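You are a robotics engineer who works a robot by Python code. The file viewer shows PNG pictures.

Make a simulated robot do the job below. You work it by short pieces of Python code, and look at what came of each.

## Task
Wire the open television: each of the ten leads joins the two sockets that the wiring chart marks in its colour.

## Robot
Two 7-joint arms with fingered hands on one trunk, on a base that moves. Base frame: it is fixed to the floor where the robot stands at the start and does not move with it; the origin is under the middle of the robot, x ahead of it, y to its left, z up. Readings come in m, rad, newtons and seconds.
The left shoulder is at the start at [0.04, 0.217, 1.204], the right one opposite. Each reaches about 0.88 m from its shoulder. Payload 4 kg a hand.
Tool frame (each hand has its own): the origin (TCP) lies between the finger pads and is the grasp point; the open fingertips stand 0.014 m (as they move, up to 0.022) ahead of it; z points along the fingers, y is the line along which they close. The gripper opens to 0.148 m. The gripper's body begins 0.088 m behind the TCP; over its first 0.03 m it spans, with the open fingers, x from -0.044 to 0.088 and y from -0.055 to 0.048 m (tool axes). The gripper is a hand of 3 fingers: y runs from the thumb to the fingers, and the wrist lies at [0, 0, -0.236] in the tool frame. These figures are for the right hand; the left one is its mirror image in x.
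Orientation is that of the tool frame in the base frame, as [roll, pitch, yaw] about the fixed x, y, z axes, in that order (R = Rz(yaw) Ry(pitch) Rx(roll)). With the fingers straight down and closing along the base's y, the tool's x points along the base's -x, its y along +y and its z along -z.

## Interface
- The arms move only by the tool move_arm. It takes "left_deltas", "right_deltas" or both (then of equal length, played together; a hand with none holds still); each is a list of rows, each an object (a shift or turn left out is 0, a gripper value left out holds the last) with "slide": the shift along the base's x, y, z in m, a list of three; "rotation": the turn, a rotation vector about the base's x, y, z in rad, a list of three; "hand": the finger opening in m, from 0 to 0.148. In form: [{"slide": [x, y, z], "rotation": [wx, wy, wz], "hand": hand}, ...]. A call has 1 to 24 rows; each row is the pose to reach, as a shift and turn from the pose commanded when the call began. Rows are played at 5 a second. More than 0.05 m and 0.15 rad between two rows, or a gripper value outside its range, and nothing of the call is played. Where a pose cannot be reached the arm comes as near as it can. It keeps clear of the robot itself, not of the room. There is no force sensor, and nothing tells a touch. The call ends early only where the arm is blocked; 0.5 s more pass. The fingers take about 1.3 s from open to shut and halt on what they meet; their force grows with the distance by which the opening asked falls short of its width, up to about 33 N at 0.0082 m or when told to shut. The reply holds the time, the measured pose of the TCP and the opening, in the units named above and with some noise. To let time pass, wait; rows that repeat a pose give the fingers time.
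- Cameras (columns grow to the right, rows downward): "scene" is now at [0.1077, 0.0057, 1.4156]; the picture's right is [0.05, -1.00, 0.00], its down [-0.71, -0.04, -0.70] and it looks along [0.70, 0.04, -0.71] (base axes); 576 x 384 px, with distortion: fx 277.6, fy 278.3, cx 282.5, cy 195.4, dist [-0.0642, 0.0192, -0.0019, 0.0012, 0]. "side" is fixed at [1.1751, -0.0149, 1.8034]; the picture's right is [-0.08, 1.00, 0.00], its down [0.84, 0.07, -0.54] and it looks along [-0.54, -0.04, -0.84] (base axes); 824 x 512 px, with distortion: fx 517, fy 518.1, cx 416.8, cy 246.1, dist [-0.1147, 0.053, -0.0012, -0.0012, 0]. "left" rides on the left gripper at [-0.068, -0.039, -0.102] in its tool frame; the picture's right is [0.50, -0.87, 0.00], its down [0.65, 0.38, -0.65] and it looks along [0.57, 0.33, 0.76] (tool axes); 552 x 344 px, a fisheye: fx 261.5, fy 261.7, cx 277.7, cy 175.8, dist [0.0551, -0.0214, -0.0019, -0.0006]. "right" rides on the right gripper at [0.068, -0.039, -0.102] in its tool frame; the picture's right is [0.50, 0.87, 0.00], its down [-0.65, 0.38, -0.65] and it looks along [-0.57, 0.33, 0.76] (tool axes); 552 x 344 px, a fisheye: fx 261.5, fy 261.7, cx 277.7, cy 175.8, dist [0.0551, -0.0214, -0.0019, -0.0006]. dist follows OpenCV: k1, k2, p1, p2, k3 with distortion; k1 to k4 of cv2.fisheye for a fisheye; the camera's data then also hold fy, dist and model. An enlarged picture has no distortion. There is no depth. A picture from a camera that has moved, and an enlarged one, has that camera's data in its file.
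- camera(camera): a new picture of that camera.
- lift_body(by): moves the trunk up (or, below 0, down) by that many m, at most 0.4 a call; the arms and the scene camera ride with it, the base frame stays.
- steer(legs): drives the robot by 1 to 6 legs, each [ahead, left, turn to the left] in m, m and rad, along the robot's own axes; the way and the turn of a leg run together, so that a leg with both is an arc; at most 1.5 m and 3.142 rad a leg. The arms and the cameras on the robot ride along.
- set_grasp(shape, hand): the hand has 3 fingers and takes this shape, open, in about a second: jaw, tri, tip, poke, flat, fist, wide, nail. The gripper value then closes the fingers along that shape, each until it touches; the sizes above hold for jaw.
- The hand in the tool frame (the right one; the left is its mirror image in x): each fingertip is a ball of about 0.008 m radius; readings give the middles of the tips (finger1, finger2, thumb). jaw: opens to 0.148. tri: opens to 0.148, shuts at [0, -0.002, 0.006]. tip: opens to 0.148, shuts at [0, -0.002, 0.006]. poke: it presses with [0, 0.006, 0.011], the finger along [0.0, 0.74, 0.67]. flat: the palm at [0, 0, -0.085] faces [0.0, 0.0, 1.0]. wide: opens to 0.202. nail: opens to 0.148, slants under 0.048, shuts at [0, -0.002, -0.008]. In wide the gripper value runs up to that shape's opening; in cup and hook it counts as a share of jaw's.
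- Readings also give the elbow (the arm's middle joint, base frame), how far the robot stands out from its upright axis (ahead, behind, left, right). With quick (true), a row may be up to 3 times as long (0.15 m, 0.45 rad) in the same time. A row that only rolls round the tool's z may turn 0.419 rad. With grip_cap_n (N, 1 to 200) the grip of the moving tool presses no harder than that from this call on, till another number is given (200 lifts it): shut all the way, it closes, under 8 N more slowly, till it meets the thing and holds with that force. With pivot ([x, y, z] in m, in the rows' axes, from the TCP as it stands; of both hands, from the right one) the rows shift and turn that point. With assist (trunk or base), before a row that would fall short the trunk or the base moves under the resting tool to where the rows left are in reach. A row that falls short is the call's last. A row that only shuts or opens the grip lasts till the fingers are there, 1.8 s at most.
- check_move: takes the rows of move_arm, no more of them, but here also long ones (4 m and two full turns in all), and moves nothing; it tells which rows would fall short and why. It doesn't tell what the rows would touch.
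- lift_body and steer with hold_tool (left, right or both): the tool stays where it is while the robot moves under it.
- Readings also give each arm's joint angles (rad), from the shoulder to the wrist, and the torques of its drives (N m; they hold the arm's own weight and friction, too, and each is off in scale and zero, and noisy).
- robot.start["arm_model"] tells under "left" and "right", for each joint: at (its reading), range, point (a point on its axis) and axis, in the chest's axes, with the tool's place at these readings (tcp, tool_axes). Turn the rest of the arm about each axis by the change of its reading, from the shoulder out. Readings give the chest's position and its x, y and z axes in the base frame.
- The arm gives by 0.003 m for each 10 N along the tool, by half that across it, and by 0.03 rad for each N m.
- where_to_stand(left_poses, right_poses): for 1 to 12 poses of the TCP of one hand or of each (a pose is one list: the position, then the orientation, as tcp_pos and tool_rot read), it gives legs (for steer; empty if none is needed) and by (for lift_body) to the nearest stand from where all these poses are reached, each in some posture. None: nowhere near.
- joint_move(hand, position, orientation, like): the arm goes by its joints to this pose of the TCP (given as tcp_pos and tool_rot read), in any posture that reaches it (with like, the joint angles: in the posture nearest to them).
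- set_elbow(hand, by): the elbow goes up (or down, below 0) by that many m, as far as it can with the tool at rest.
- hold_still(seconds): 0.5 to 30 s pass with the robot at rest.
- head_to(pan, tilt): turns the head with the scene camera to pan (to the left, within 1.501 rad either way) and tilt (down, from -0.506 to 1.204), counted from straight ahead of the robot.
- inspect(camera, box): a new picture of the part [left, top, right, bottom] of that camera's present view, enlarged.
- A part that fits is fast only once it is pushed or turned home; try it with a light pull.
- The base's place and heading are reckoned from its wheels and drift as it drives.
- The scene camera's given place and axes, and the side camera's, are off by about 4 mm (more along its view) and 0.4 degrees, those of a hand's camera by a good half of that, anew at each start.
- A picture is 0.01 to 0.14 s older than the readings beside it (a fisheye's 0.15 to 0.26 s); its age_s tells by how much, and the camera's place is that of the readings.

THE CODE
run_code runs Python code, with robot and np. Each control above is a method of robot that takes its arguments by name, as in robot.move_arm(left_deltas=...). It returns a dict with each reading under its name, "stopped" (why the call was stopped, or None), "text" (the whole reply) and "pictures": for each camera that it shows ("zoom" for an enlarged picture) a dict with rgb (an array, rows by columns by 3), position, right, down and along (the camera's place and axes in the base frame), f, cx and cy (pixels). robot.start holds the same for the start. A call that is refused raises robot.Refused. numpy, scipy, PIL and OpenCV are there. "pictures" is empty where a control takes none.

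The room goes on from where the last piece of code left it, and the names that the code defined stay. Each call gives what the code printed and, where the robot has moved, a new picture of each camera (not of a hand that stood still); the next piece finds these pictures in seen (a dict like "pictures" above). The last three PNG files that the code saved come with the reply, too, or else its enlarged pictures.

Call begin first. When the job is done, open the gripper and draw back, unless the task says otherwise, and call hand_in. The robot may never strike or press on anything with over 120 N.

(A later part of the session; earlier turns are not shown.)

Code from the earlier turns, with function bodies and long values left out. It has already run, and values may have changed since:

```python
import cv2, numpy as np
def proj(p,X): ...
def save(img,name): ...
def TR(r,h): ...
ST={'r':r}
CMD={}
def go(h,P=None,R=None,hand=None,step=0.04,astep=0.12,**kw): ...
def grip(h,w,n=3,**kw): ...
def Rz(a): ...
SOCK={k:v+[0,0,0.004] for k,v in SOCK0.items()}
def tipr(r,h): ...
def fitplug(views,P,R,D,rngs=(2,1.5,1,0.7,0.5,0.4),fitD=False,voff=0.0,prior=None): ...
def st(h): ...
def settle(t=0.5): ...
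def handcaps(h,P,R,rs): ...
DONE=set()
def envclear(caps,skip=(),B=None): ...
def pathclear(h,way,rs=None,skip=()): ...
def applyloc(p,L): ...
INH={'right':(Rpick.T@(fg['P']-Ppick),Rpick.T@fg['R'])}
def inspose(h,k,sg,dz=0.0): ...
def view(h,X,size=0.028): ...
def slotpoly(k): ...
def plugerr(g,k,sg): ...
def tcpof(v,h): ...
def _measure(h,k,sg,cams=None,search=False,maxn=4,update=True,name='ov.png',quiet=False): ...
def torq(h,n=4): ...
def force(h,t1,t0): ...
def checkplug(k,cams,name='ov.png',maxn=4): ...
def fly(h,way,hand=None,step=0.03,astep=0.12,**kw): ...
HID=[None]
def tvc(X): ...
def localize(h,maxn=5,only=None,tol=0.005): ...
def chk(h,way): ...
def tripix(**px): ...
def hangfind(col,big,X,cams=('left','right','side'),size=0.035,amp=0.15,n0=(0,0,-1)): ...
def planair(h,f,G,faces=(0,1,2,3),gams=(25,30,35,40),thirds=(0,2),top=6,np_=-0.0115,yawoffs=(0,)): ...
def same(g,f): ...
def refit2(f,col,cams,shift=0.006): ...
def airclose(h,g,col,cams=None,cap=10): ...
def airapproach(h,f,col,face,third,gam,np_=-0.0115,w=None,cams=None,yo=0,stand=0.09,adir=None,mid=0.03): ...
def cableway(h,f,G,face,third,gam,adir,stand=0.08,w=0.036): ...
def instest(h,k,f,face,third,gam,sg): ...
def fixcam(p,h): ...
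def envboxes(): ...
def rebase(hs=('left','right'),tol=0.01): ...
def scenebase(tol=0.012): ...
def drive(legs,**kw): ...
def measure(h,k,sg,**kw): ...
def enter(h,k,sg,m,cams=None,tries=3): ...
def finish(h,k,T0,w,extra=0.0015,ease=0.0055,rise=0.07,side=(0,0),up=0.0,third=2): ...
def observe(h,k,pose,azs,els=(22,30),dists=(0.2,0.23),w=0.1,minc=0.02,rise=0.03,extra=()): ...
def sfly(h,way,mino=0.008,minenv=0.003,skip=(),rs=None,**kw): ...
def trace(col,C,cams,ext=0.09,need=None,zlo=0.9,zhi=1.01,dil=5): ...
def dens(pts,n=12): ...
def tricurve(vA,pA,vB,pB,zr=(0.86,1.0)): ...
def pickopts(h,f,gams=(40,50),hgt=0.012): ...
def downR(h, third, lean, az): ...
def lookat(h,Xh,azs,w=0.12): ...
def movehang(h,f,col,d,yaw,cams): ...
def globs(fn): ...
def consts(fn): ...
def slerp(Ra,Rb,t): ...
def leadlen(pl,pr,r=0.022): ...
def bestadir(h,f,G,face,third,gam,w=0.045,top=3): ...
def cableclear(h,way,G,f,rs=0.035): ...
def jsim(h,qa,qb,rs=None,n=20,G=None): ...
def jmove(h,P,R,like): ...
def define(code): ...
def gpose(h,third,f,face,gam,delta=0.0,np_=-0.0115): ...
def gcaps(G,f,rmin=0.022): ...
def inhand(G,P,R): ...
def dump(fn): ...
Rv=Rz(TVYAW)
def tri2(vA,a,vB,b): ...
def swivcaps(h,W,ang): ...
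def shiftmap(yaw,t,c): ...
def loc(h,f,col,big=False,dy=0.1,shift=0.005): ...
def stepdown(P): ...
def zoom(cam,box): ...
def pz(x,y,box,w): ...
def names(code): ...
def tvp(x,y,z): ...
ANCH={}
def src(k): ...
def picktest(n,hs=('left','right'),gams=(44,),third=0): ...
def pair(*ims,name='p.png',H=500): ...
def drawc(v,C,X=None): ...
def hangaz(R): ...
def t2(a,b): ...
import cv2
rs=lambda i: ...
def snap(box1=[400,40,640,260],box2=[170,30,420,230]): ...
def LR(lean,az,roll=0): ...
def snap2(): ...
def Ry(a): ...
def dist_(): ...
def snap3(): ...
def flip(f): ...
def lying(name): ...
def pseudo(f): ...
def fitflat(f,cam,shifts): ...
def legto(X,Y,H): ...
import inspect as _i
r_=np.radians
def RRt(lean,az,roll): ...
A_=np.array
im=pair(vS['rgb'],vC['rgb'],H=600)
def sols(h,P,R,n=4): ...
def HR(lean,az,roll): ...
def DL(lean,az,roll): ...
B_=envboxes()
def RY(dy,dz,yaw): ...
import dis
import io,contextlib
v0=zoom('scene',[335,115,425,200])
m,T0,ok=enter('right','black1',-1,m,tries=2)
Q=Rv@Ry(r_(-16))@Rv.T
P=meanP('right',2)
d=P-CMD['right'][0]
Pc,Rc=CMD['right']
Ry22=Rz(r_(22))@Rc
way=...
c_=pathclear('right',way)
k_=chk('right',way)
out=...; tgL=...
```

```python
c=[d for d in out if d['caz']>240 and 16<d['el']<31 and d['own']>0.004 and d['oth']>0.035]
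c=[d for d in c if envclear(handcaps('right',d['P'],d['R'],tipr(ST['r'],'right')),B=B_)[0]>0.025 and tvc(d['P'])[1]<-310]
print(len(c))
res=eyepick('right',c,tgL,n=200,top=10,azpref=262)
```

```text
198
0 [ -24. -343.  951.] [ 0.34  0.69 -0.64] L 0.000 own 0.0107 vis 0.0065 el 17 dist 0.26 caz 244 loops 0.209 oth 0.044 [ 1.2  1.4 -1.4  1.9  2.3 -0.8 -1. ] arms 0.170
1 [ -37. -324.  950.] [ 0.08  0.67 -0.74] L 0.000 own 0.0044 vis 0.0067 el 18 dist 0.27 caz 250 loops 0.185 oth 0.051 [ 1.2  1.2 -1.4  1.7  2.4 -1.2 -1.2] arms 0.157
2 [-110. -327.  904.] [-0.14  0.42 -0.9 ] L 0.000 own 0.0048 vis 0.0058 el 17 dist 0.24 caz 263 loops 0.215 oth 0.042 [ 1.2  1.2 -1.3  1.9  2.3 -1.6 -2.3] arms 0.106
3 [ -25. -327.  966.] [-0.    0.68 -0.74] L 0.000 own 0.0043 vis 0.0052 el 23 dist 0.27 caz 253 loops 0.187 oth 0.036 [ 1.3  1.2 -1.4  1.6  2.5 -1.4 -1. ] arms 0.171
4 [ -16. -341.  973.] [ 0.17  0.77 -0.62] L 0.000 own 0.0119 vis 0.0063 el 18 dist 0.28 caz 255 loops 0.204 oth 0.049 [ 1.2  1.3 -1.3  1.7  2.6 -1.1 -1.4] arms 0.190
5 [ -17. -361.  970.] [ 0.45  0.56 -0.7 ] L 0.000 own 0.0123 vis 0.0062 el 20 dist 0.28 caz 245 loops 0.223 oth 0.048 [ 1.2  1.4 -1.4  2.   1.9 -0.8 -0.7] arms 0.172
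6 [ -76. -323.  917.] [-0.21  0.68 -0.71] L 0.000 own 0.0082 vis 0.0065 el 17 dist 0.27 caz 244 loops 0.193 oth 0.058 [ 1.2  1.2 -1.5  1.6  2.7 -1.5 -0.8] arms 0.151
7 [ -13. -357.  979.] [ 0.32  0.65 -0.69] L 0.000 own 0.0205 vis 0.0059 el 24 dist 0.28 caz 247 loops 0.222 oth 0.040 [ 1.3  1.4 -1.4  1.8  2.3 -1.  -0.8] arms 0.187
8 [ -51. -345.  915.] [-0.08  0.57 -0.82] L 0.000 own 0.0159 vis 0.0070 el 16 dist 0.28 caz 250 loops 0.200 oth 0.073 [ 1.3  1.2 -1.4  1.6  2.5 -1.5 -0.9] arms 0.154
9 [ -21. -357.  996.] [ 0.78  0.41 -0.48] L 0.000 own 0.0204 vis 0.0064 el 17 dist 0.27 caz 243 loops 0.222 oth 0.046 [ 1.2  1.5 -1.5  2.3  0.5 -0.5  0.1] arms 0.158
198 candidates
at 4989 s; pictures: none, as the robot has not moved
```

```python
dR=res[2]
Pc,Rc=CMD['left']
way=[(tvp(-45,-205,962),rotpath(Rc,tgL[1],0.5)),(tvp(-25,-200,962),tgL[1]),(tgL[0]+[0,0,0.022],tgL[1])]
c_=pathclear('left',way);print(c_,lclear('left',way));k_=chk('left',way);print(k_)
if c_['ik'] and k_.startswith('every') and c_['env'][0]>0.012 and c_['arm'][0]>0.04 and c_['other']>0.03:
    fly('left',way,step=0.008,astep=0.06);settle(0.8);st('left');print(tipsin('left').tolist())
v1=zoom('side',[350,240,450,335]);v2=zoom('scene',[325,195,405,275]);pair(v1['rgb'],v2['rgb'],H=480,name='a.png')
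```

```text
{'ik': True, 'env': (0.0348, 'black2'), 'other': 0.0316, 'arm': (0.1315, 'plug_teal2'), 'q': array([ 1.54, -0.19, -1.62,  1.27, -2.35,  1.78, -2.25])} 0.045
every row is in reach
left tcp [0.6742, -0.0932, 0.9455] q [1.527, -0.19, -1.609, 1.29, -2.377, 1.796, -2.234] elbow [0.5406, 0.177, 1.19] w 0.0067 tips r [0.0139 0.013  0.0051]
[[-0.7, -12.4, -11.3], [-0.3, 12.7, -11.7], [9.4, 0.5, -10.7]]
at 4994 s; pictures: scene, left, side, a.png
```

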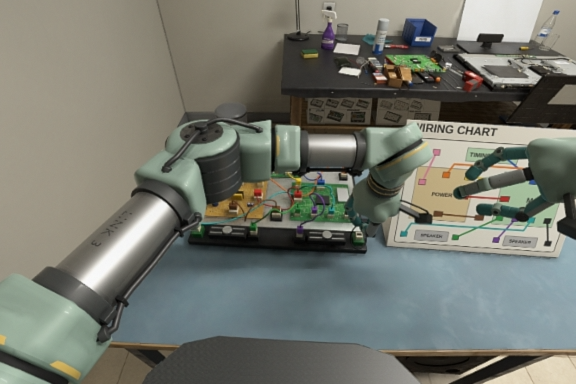

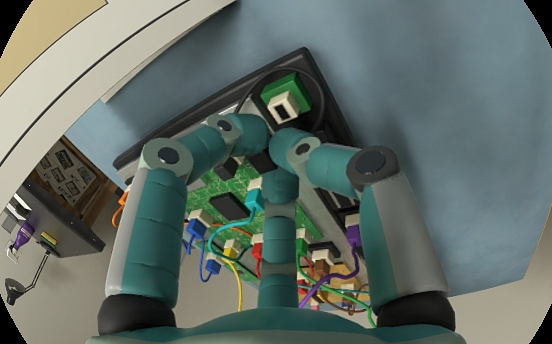

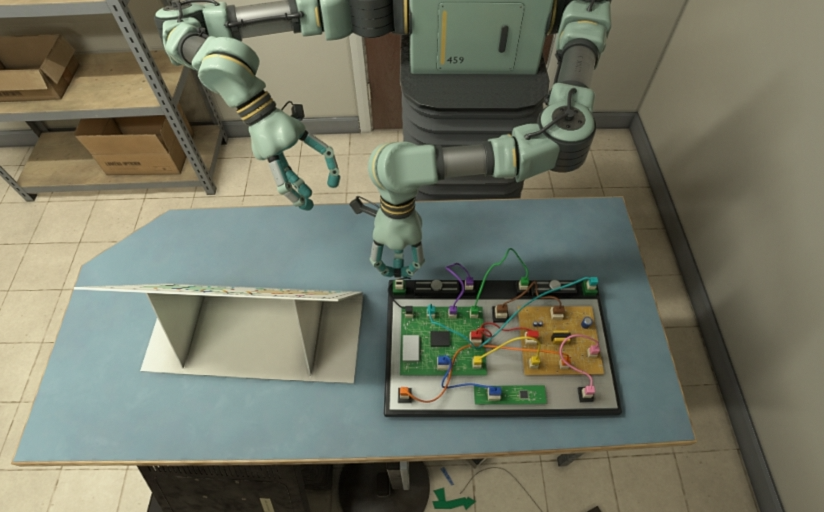

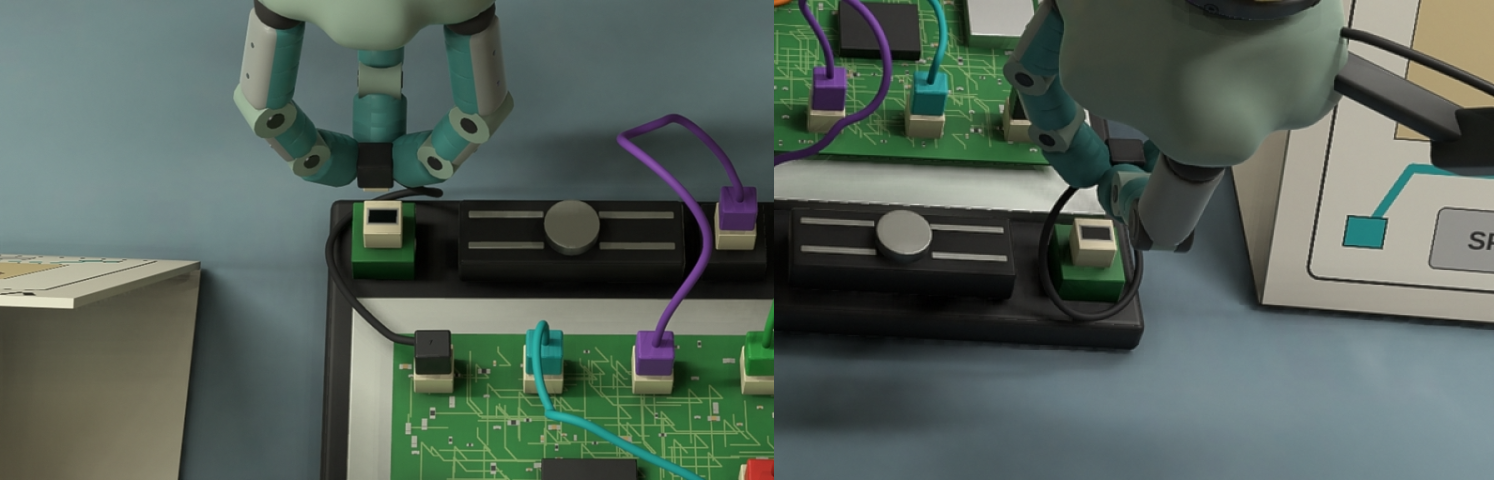

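```python
Pc,Rc=CMD['right']
mid=(A_([0.60,-0.26,1.02]),rotpath(Rc,dR['R'],0.5))
way=[mid,(dR['P']+[0,-0.01,0.05],dR['R']),(dR['P'],dR['R'])]
c_=pathclear('right',way);print(c_,lclear('right',way));k_=chk('right',way);print(k_)
if c_['ik'] and k_.startswith('every') and c_['env'][0]>0.02 and c_['arm'][0]>0.04 and c_['other']>0.025:
    fly('right',way,step=0.015,astep=0.1);settle(0.8);st('right')
    v1=view('right',SOCK['black2']+[0,0,0.012],0.06);v2=view('left',SOCK['black2']+[0,0,0.012],0.05);pair(v1['rgb'],v2['rgb'],H=552,name='a.png')
```

```text
{'ik': True, 'env': (0.0267, 'table'), 'other': 0.0182, 'arm': (0.1216, 'chartbk'), 'q': array([ 1.13,  1.19, -1.3 ,  1.9 ,  2.24, -1.55, -2.32])} 0.215
every row is in reach
at 4994 s; pictures: scene, side
```

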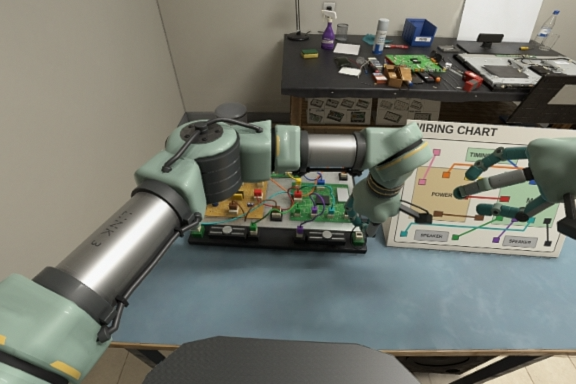

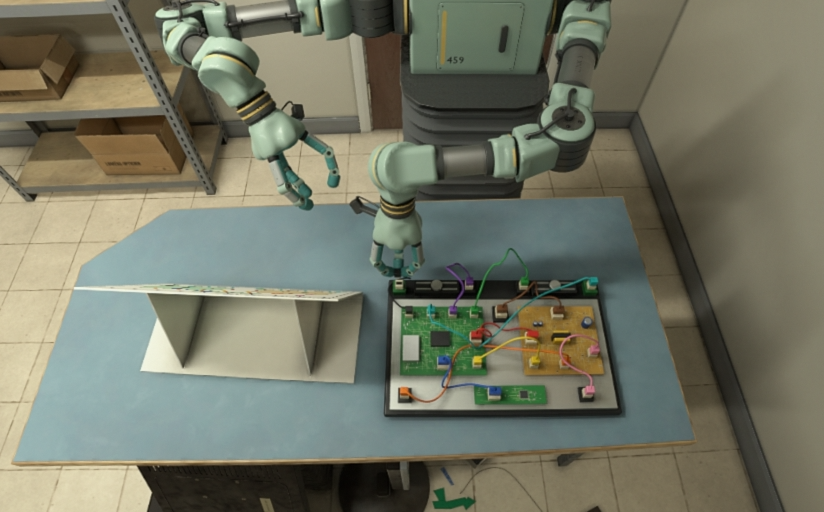

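```python
mid=(A_([0.60,-0.30,1.03]),rotpath(Rc,dR['R'],0.5));PE=dR['P']+A_([0,-0.008,0.006])
way=[mid,(PE+[0,-0.035,0.045],dR['R']),(PE,dR['R'])]
c_=pathclear('right',way);print(c_,lclear('right',way));k_=chk('right',way);print(k_)
if c_['ik'] and k_.startswith('every') and c_['env'][0]>0.02 and c_['arm'][0]>0.04 and c_['other']>0.025:
    fly('right',way,step=0.015,astep=0.1);settle(0.8);st('right')
    v1=view('right',SOCK['black2']+[0,0,0.012],0.06);v2=view('left',SOCK['black2']+[0,0,0.012],0.05);pair(v1['rgb'],v2['rgb'],H=552,name='a.png')
```

```text
{'ik': True, 'env': (0.0327, 'table'), 'other': 0.0414, 'arm': (0.1249, 'chartbk'), 'q': array([ 1.16,  1.21, -1.33,  1.9 ,  2.27, -1.55, -2.34])} 0.222
every row is in reach
right tcp [0.5828, -0.2419, 0.9089] q [1.129, 1.225, -1.29, 1.913, 2.262, -1.557, -2.339] elbow [0.3863, -0.5057, 1.1521] w 0.0484 tips r [0.0345 0.0324 0.0332]
at 5004 s; pictures: scene, right, side, a.png
```

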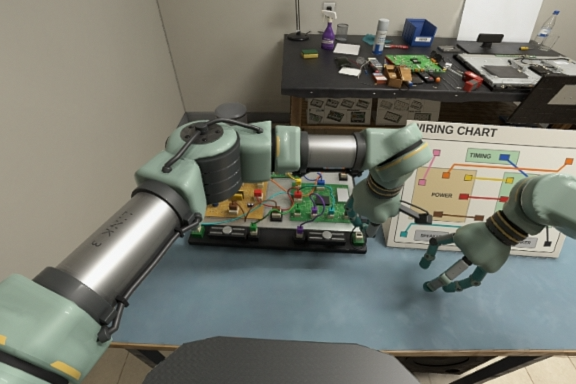

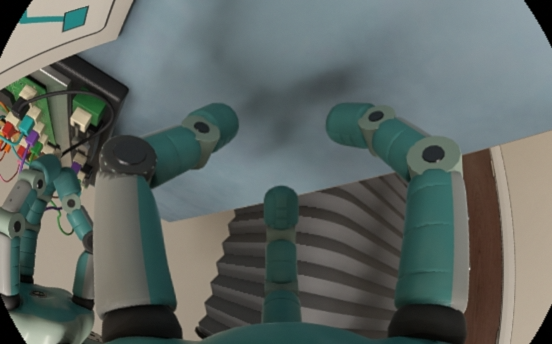

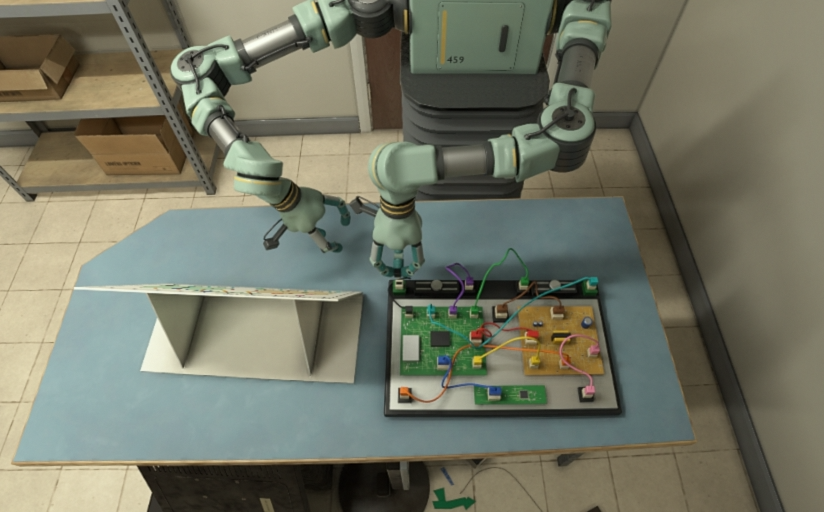

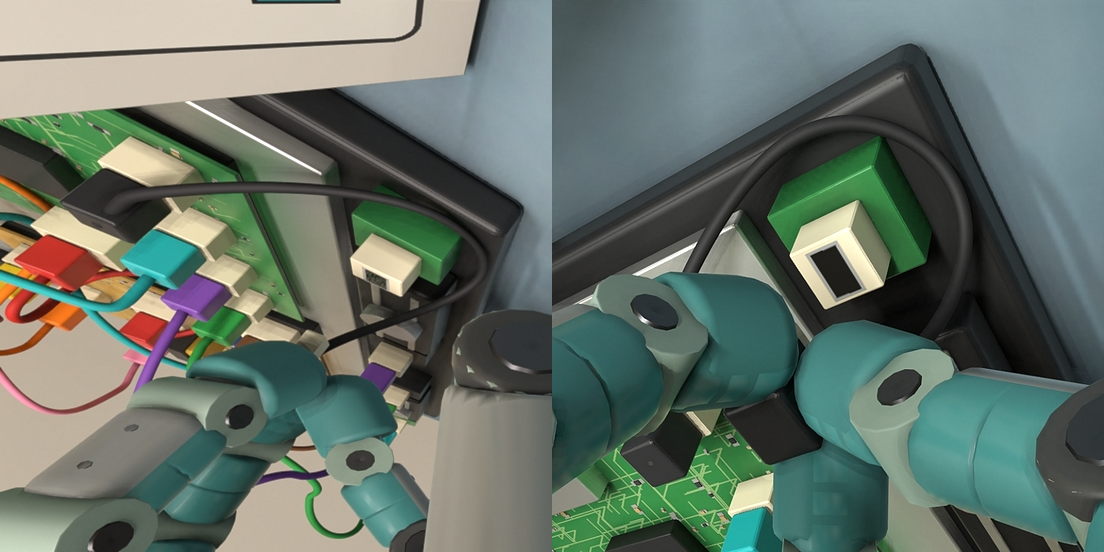

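```python
Pp=CMD['left'][0]+CMD['left'][1]@INH['left'][0]
vr=view('right',Pp-[0,0,0.008],0.03);vs=view('side',Pp-[0,0,0.008],0.03);vc=view('scene',Pp-[0,0,0.008],0.04)
pair(vr['rgb'],vs['rgb'],vc['rgb'],H=552,name='a.png');print(vr['rgb'].shape,vs['rgb'].shape,vc['rgb'].shape,tvc(Pp))
INH0=dict(INH)
m=_measure('left','black2',1,search=True)
```

```text
(552, 552, 3) (511, 824, 3) (384, 576, 3) [  -0.252  -195.5183  930.588 ]
P [ 0.6816 -0.0963  0.9309] n [ 0.0176 -0.0583 -0.9981] w [-0.0705  0.9957 -0.0594] inl 54/60 rms 0.048 [-0.0234 -0.0018 -0.0146  0.0321 -0.0001  0.0155]
tip [ 1.39 -2.84 27.11] rot [-3.4 -0.8 -0.4] inl 54/60 offs 0.03 in hand [ 3.54 -1.47  0.38] [-3.3 -0.8 -0.3] creep 2.4 [1, 0]
at 5004 s; pictures: a.png, ov.png
```

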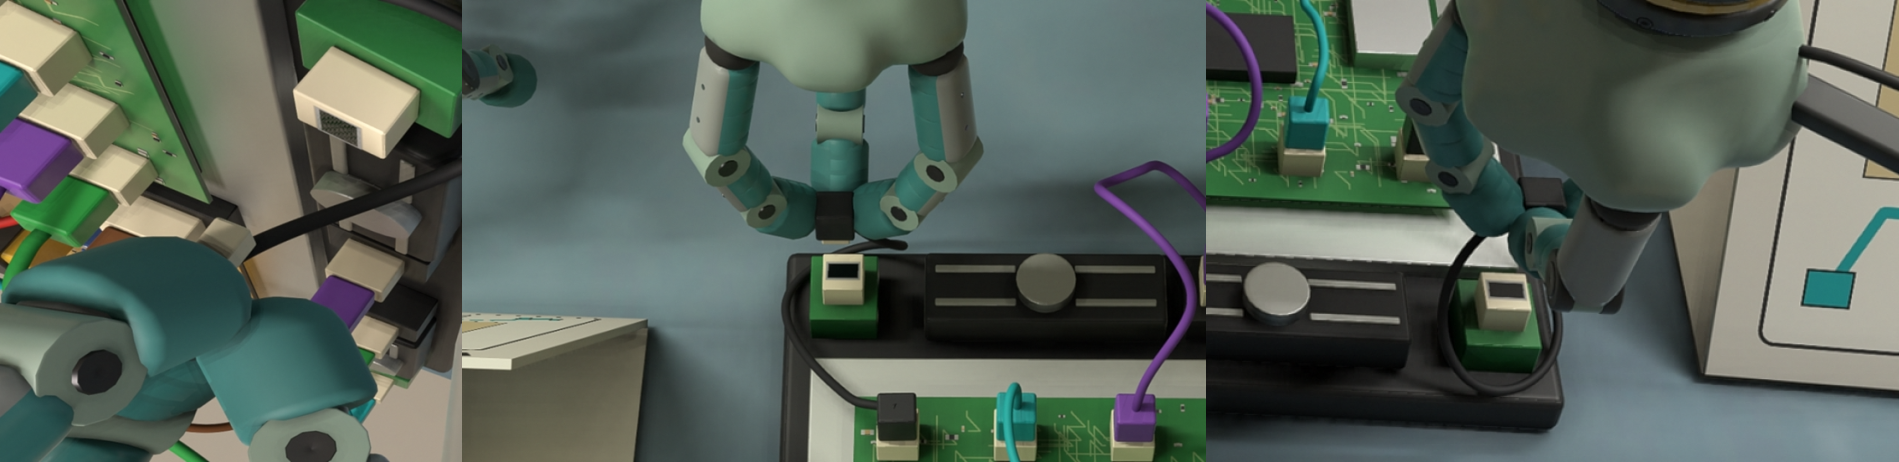

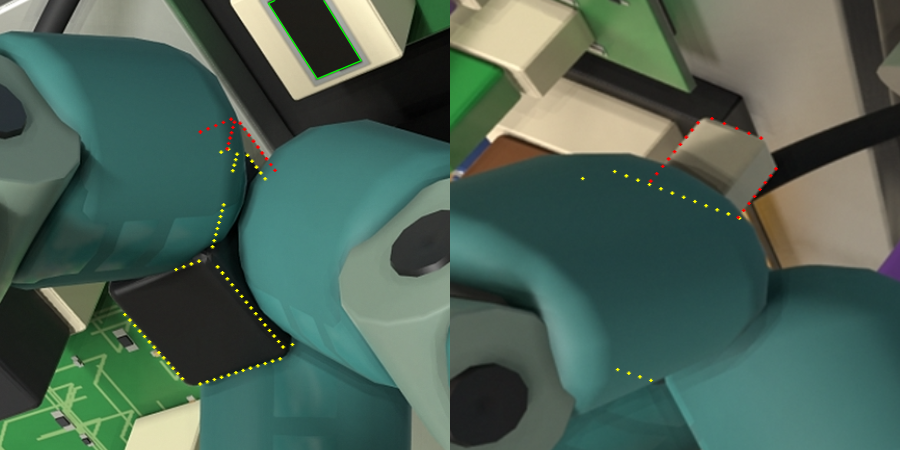

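```python
INH['left']=INH0['left']
Ls=localize('side');print(Ls['ks'],Ls['t']*1000,Ls['rms'])
Ll=localize('left');print(Ll['ks'],Ll['t']*1000,Ll['rms'])
XB=SOCK['black2'].copy();zB=view('right',XB,0.02);print(zB['rgb'].shape,zB['f'],proj(zB,XB))
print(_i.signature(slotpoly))
im=zB['rgb'].copy();u0,v0=[int(x) for x in proj(zB,XB)]
crop=cv2.resize(im[v0-70:v0+70,u0-70:u0+70],None,fx=5,fy=5,interpolation=cv2.INTER_CUBIC)
Q=[XB+Rv@A_([sx*0.0027,sy*0.0052,0]) for sx,sy in ((1,1),(1,-1),(-1,-1),(-1,1))]
for q in Q:
    p=(np.array(proj(zB,q))-[u0-70,v0-70]+0.5)*5-0.5;cv2.circle(crop,(int(p[0]),int(p[1])),3,(255,0,0),-1);print(p.round(1))
pair(im,crop,H=700,name='a.png')
```

```text
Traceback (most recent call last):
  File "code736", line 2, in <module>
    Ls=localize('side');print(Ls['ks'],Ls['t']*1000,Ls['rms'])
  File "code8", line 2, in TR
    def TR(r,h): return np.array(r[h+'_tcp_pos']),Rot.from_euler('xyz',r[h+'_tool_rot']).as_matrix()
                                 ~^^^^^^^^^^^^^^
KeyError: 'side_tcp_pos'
at 5004 s; pictures: none, as the robot has not moved
```

```python
XB=SOCK['black2'].copy()
def slotcrop(z,R=70,k=5):
    u0,v0=[int(x) for x in proj(z,XB)]
    crop=cv2.resize(z['rgb'][v0-R:v0+R,u0-R:u0+R],None,fx=k,fy=k,interpolation=cv2.INTER_CUBIC)
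    for q in slotpoly('black2'):
        p=(np.array(proj(z,q))-[u0-R,v0-R]+0.5)*k-0.5;cv2.circle(crop,(int(round(p[0])),int(round(p[1]))),3,(255,0,0),-1);print(p.round(1),end=' ')
    print();return crop
zB=view('right',XB,0.02);zS=view('side',XB,0.02);print(zB['f'],zS['f'],zB['rgb'].shape,zS['rgb'].shape)
print([tvc(q).round(2) for q in slotpoly('black2')])
pair(slotcrop(zB),slotcrop(zS,35,10),H=700,name='a.png');save(zB['rgb'],'b.png')
```

```text
1228.9 3092.8 (552, 552, 3) (511, 824, 3)
[array([  -3. , -201.2,  895.8]), array([   3. , -201.2,  895.8]), array([   3. , -190.2,  895.8]), array([  -3. , -190.2,  895.8])]
[476.8 343.5] [217.5 218.9] [235.6 363.4] [483.2 479.9] 
[199.9 284.5] [195.1 441.9] [524.4 443.4] [528.2 286. ]
at 5004 s; pictures: a.png, b.png
```

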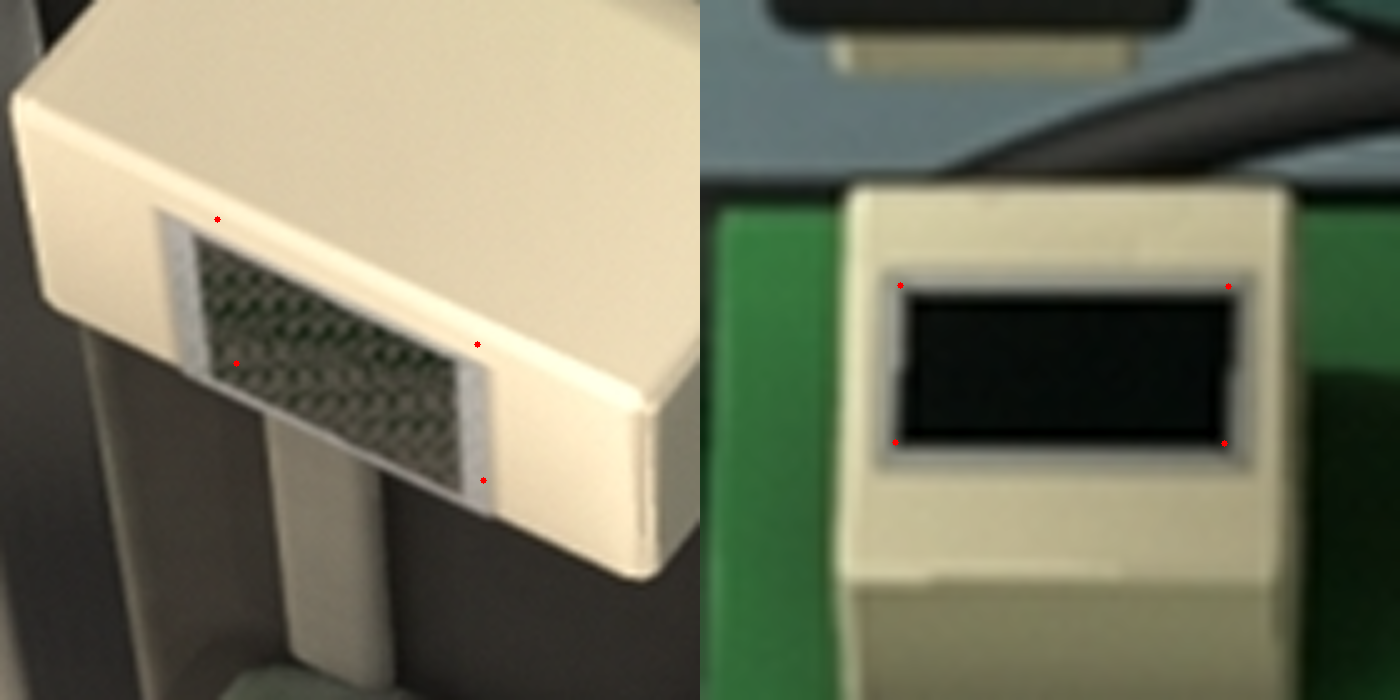

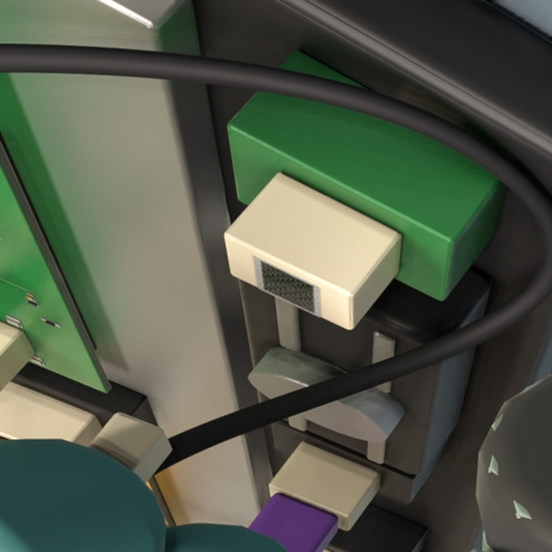

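```python
lam=[c for c in _measure.__code__.co_consts if hasattr(c,'co_code')][0]
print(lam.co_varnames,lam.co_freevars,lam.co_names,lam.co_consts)
b=io.StringIO()
with contextlib.redirect_stdout(b): dis.dis(lam)
print(' ; '.join(' '.join(l.split()[-2:]) for l in b.getvalue().splitlines() if l.strip()))
print(m.keys());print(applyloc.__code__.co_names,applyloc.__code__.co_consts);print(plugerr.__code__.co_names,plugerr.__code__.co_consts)
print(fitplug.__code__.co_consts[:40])
```

```text
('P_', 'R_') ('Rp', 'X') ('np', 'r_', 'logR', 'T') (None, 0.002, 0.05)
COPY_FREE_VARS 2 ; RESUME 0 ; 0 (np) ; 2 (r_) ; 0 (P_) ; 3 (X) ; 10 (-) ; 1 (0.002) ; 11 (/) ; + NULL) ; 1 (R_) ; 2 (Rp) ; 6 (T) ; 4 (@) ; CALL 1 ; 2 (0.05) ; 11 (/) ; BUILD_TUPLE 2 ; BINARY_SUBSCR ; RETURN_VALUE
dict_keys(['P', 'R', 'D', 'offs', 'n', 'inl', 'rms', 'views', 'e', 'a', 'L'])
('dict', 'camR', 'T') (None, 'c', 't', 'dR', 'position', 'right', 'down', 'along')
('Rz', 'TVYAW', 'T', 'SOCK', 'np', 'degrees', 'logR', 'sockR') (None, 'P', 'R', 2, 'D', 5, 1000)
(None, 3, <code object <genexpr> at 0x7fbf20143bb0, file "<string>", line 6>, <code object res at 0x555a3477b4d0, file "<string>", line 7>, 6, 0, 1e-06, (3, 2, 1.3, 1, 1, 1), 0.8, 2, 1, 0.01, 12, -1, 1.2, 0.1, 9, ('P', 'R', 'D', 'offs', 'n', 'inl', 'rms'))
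at 5004 s; pictures: none, as the robot has not moved
```

```python
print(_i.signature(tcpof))
uv=np.array(proj(zB,XB))+[-4.4,2.75];setanchor('right',XB,zB,uv,(222,170,402,255))
d=np.array([0.5,0.5]);dist=(XB-zS['position'])@zS['along']
LS=dict(t=-(d[0]*np.array(zS['right'])+d[1]*np.array(zS['down']))*dist/zS['f'],dR=np.eye(3),c=XB.copy(),ks=['fixed'])
define('''
def measB(search=False,k='black2',sg=1,h='left',o='right'):
    D=DIM[0] if not isinstance(DIM,dict) else fA['D']
    D=fA['D'];Lo=localize(o)
    Ph=meanP(h,1);Rh=TR(ST['r'],h)[1];P=Ph+Rh@INH[h][0];R=Rh@INH[h][1]
    vl=view(h,P,0.026);vs=applyloc(view('side',P,0.026),LS);vo=applyloc(view(o,P,0.026),Lo)
    Ph,Rh=TCPOF(h,vl);P=Ph+Rh@INH[h][0];R=Rh@INH[h][1];f=dict(P=P,R=R,D=D)
    if search: f=findheld([vl,vs,vo],'black',f,amp=0.15,shift=0.004,voff=0.0006)
    X,Rp=f['P'],f['R']
    g1=fitplug([vl,vs,vo],X,Rp,D,rngs=(2,1.5,1,0.7,0.5,0.4),voff=0.0006,prior=lambda P_,R_:np.r_[(P_-X)/0.003,logR(R_@Rp.T)/0.08])
    g=fitplug([vs,vo],g1['P'],g1['R'],D,rngs=(1.5,1,0.7,0.5,0.4),voff=0.0001,prior=lambda P_,R_:np.r_[(P_-g1['P'])/0.002,logR(R_@g1['R'].T)/0.002])
    gl=fitplug([vl],g['P'],g['R'],D,rngs=(1.5,1,0.7,0.5,0.4),voff=0.0,prior=lambda P_,R_:np.r_[(P_-g['P'])/0.0005,logR(R_@g['R'].T)/0.002])
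    e,a=plugerr(g,k,sg);g.update(e=e,a=a,views=[vs,vo]);dI=Rv.T@(gl['P']-P)*1000
    INH[h]=(Rh.T@(gl['P']-Ph),Rh.T@gl['R'])
    print('tip',np.round(e,2),'rot',np.round(a,1),'inl %d/%d %d/%d'%(g['inl'],g['n'],gl['inl'],gl['n']),'in hand',dI.round(1),Lo['ks'],'tips',tipsin(h).tolist())
    ex=[(slotpoly(k),(0,255,0))]
    save(np.hstack([overlay(vl,gl['P'],gl['R'],D,size=420)]+[overlay(v,g['P'],g['R'],D,extra=ex,size=420) for v in (vs,vo)]),'ov.png')
    return g
def TCPOF(h,v):
    return tcpof(v,h) if list(_i.signature(tcpof).parameters)[0]!='h' else tcpof(h,v)
''')
m=measB(search=True)
```

```text
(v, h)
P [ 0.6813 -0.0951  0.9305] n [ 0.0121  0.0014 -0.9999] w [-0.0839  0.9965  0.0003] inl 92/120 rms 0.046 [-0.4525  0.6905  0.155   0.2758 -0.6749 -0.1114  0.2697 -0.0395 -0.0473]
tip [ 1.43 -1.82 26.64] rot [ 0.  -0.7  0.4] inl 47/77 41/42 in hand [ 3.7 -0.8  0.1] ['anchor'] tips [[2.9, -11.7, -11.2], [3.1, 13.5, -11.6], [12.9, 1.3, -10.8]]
at 5004 s; pictures: scene, side, ov.png
```

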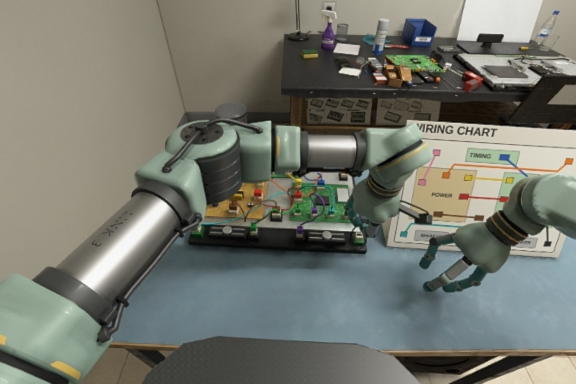

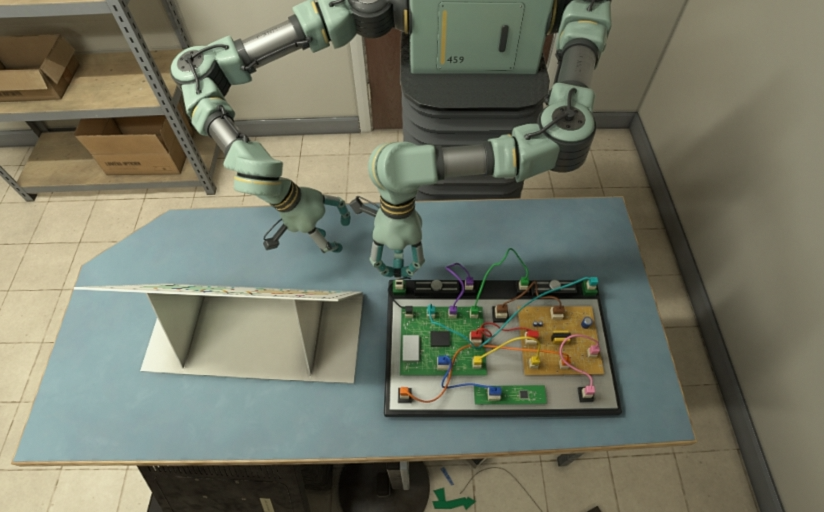

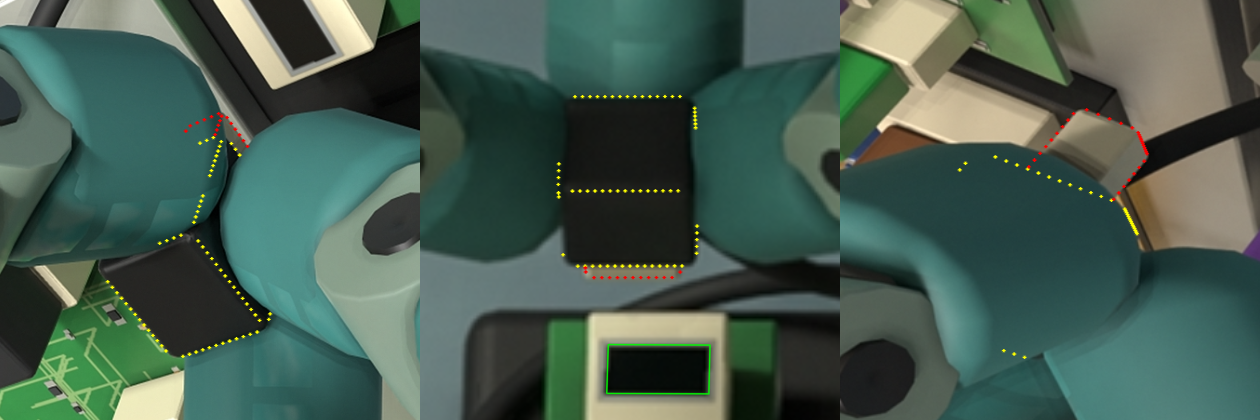

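```python
def nud(m,target,gain=1.0,step=0.004):
    d=(A_(target,float)-m['e'])*0.001*gain;go('left',CMD['left'][0]+Rv@d,step=step);settle(0.7)
nud(m,(0,0,6));m=measB(search=True)
vr=view('right',XB+[0,0,0.005],0.035);vc=view('scene',XB+[0,0,0.005],0.04);vl=view('left',XB+[0,0,0.005],0.045)
pair(vr['rgb'],vc['rgb'],vl['rgb'],H=480,name='a.png')
```

```text
P [ 0.6795 -0.0941  0.9086] n [ 0.0162  0.0145 -0.9998] w [-0.0852  0.9963  0.0128] inl 81/105 rms 0.056 [ 0.3275  1.0498  1.018  -0.1767 -0.7162  0.1364 -0.1503 -0.3502 -1.1875]
tip [-0.85 -0.75  5.02] rot [ 0.5 -0.3  0.6] inl 36/60 35/40 in hand [-0.  -0.  -0.1] ['anchor'] tips [[3.1, -11.5, -11.4], [3.1, 13.6, -11.6], [11.1, 1.7, -10.5]]
at 5012 s; pictures: scene, left, side, ov.png, a.png
```

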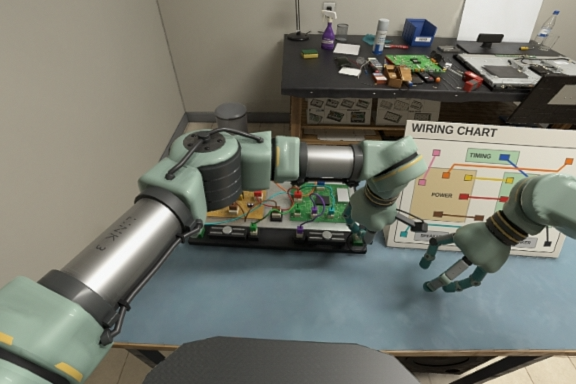

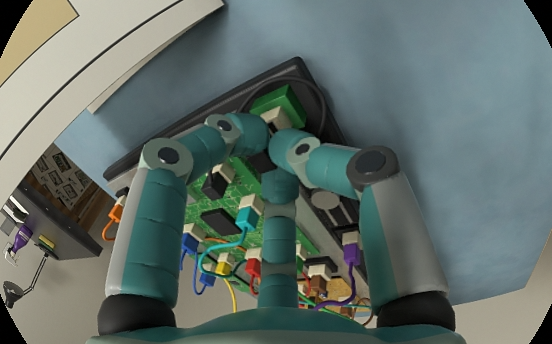

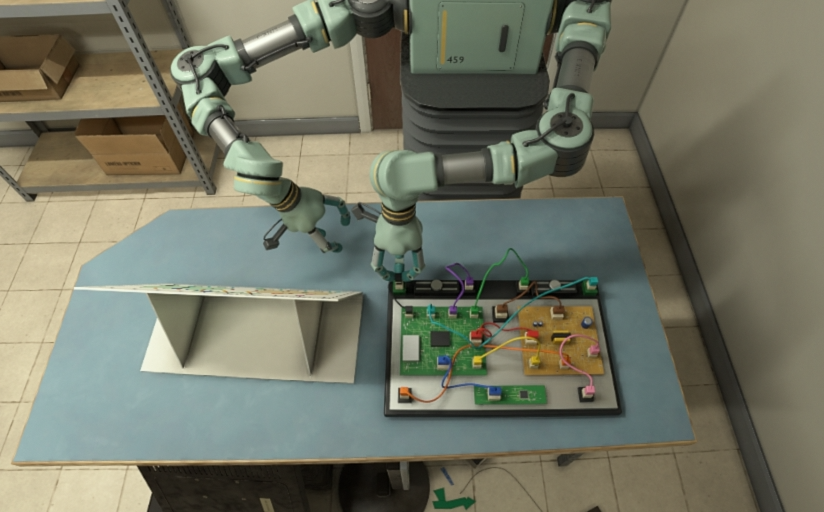

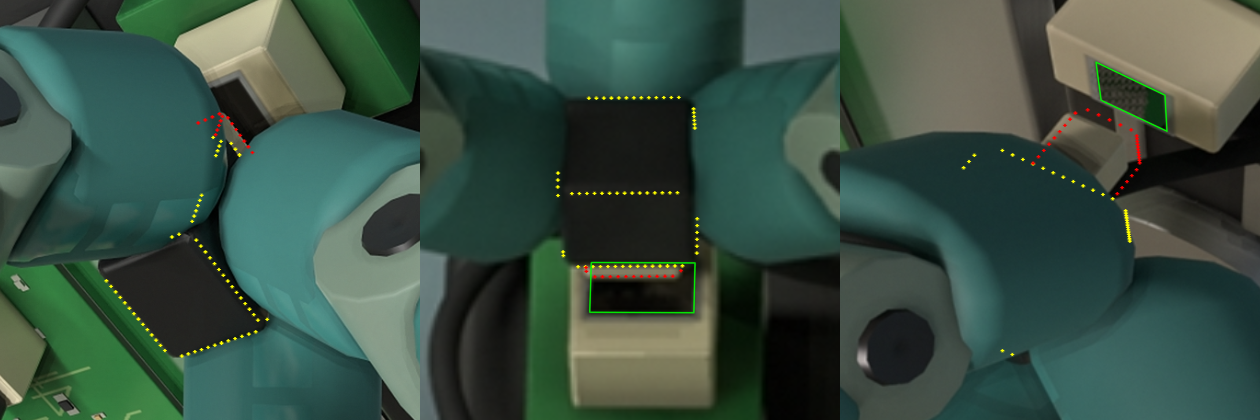

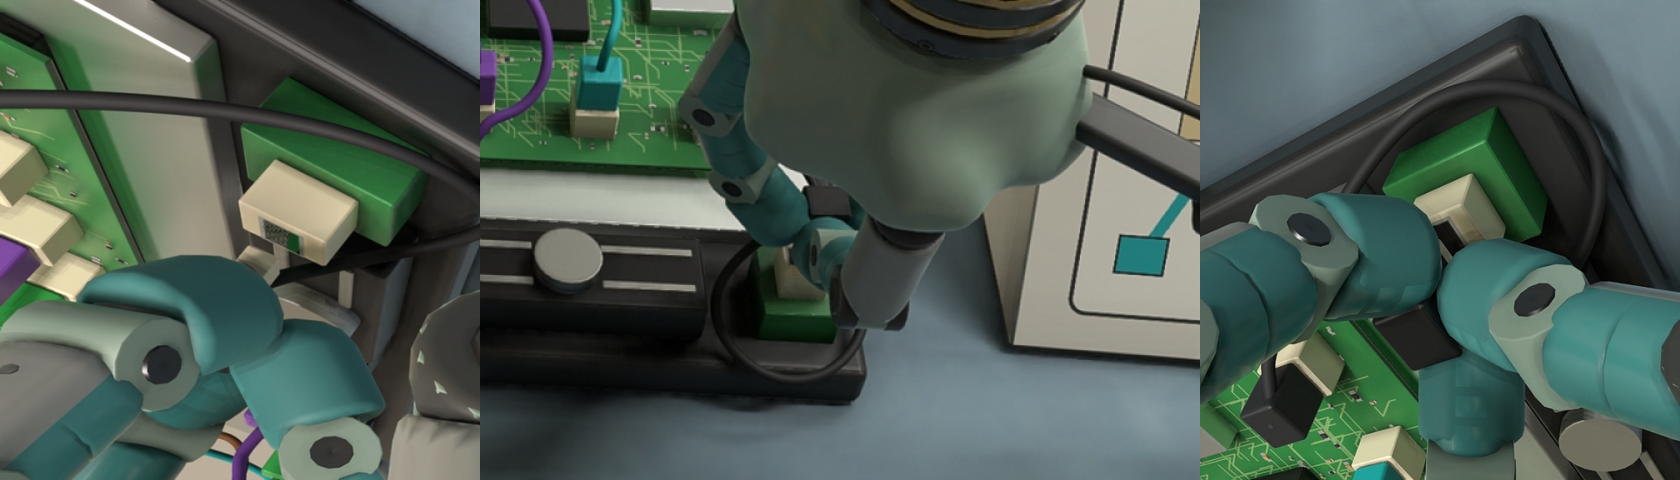

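```python
def nosecrop(g=None,k=6,R=65,cam='right'):
    X=XB+[0,0,0.003]
    z=view(cam,X,0.02);z=applyloc(z,localize('right') if cam=='right' else LS)
    u0,v0=[int(x) for x in proj(z,X)]
    c=z['rgb'][v0-R:v0+R,u0-R:u0+R].astype(np.float32);c=np.clip((c-c.min())/(np.percentile(c,99.5)-c.min()),0,1)**0.7*255
    crop=cv2.resize(c.astype(np.uint8),None,fx=k,fy=k,interpolation=cv2.INTER_CUBIC)
    tp=lambda q:(np.array(proj(z,q))-[u0-R,v0-R]+0.5)*k-0.5
    for q in slotpoly('black2'): cv2.circle(crop,tuple(int(round(x)) for x in tp(q)),3,(0,255,0),-1)
    if g is not None:
        D=g['D']
        for sx in (1,-1):
            for sy in (1,-1):
                q=g['P']+g['R']@A_([sx*D[3]/2,sy*D[4]/2,D[5]]);p=tp(q);cv2.circle(crop,tuple(int(round(x)) for x in p),3,(255,0,0),-1);print((Rv.T@(q-XB)*1000).round(1),p.round())
    globals()['NC']=(z,u0-R,v0-R,k)
    return crop
a=nosecrop(m);NCr=NC;b=nosecrop(m,k=10,R=39,cam='side');NCs=NC
pair(a,b,H=780,name='a.png')
```

```text
[-3.4  4.2  5. ] [518. 601.]
[-3.3 -5.7  5. ] [502. 454.]
[1.6 4.2 5.1] [269. 489.]
[ 1.7 -5.7  5. ] [242. 335.]
[-3.4  4.2  5. ] [529. 286.]
[-3.3 -5.7  5. ] [231. 289.]
[1.6 4.2 5.1] [527. 415.]
[ 1.7 -5.7  5. ] [229. 418.]
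at 5016 s; pictures: a.png
```

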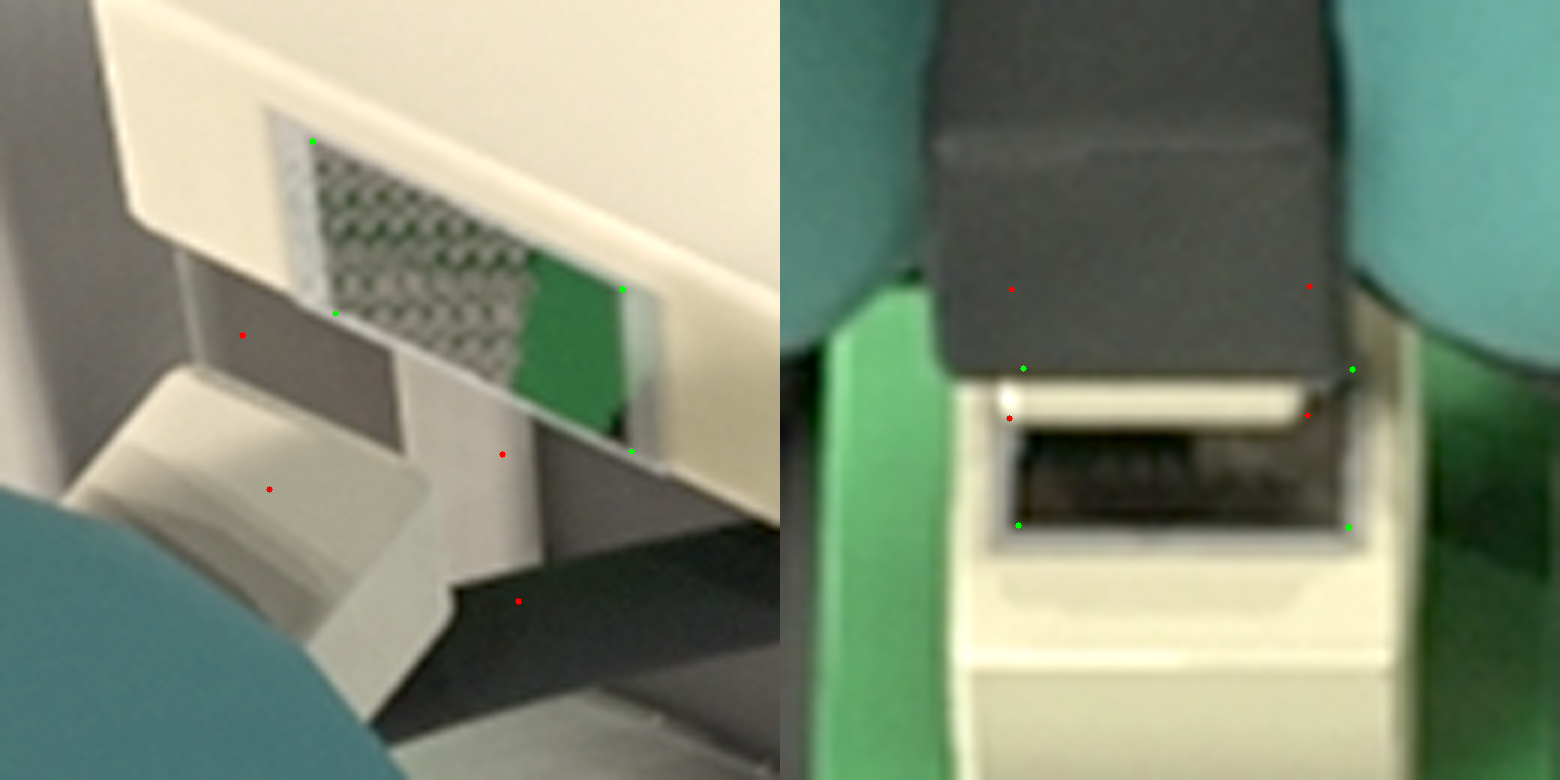

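```python
def fixby(g,dr,ds):
    X=g['P']+g['R'][:,2]*g['D'][5];J=[];r=[]
    for (z,u0,v0,k),d in ((NCr,dr),(NCs,ds)):
        p0=np.array(proj(z,X));J.append(np.array([(np.array(proj(z,X+Rv[:,i]*0.001))-p0) for i in range(3)]).T);r.append(A_(d,float)/k)
    J=np.vstack(J);r=np.concatenate(r);x=np.linalg.lstsq(J,r,rcond=None)[0];print('shift',x.round(2),'res px',(J@x-r).round(2),'tip',(g['e']+x).round(2))
    return dict(g,P=g['P']+Rv@x*0.001,e=g['e']+x)
m2=fixby(m,(-62,15),(-5,10))
Ph=meanP('left',2);Rh=TR(ST['r'],'left')[1];print('by hand model',Rv.T@(Ph+Rh@INH['left'][0]+Rh@INH['left'][1][:,2]*0.008-XB)*1000)
```

```text
shift [ 0.7  -0.06  0.96] res px [-0.07 -0.21  0.18 -0.55] tip [-0.14 -0.82  5.98]
by hand model [0.5031 1.133  5.5647]
at 5020 s; pictures: scene, side
```

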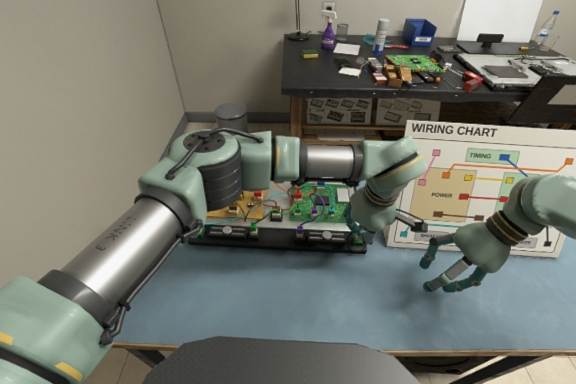

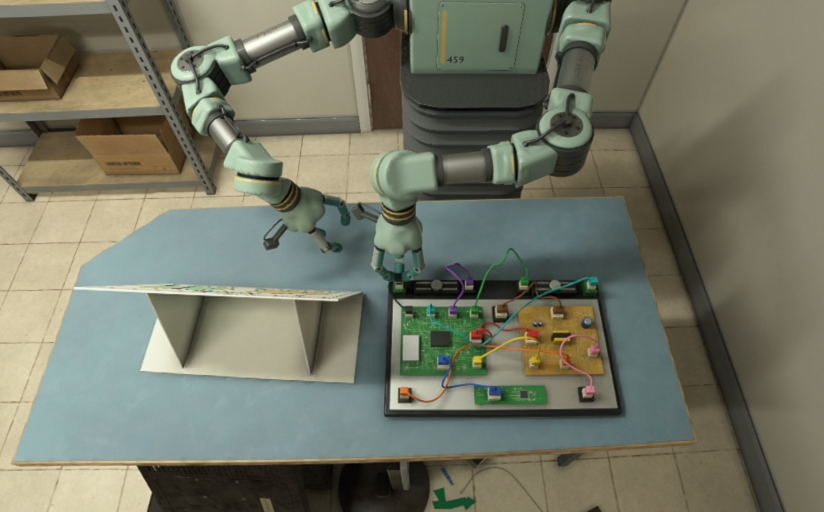

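```python
P0=meanP('left',3)
go('left',CMD['left'][0]+Rv@A_([0.0001,0.0009,-0.0043]),step=0.002);settle(0.8)
P1=meanP('left',3);print(Rv.T@(P1-P0)*1000)
m3=dict(m2,P=m2['P']+(P1-P0),e=m2['e']+Rv.T@(P1-P0)*1000)
a=nosecrop(m3);NCr=NC;b=nosecrop(m3,k=10,R=39,cam='side');NCs=NC
pair(a,b,H=780,name='a.png')
```

```text
[ 1.4344  0.3905 -4.9   ]
[-1.2  4.5  1.1] [515. 431.]
[-1.1 -5.4  1. ] [499. 278.]
[3.7 4.6 1.1] [268. 317.]
[ 3.8 -5.4  1. ] [241. 157.]
[-1.2  4.5  1.1] [540. 400.]
[-1.1 -5.4  1. ] [243. 402.]
[3.7 4.6 1.1] [538. 529.]
[ 3.8 -5.4  1. ] [241. 531.]
at 5029 s; pictures: scene, left, side, a.png
```

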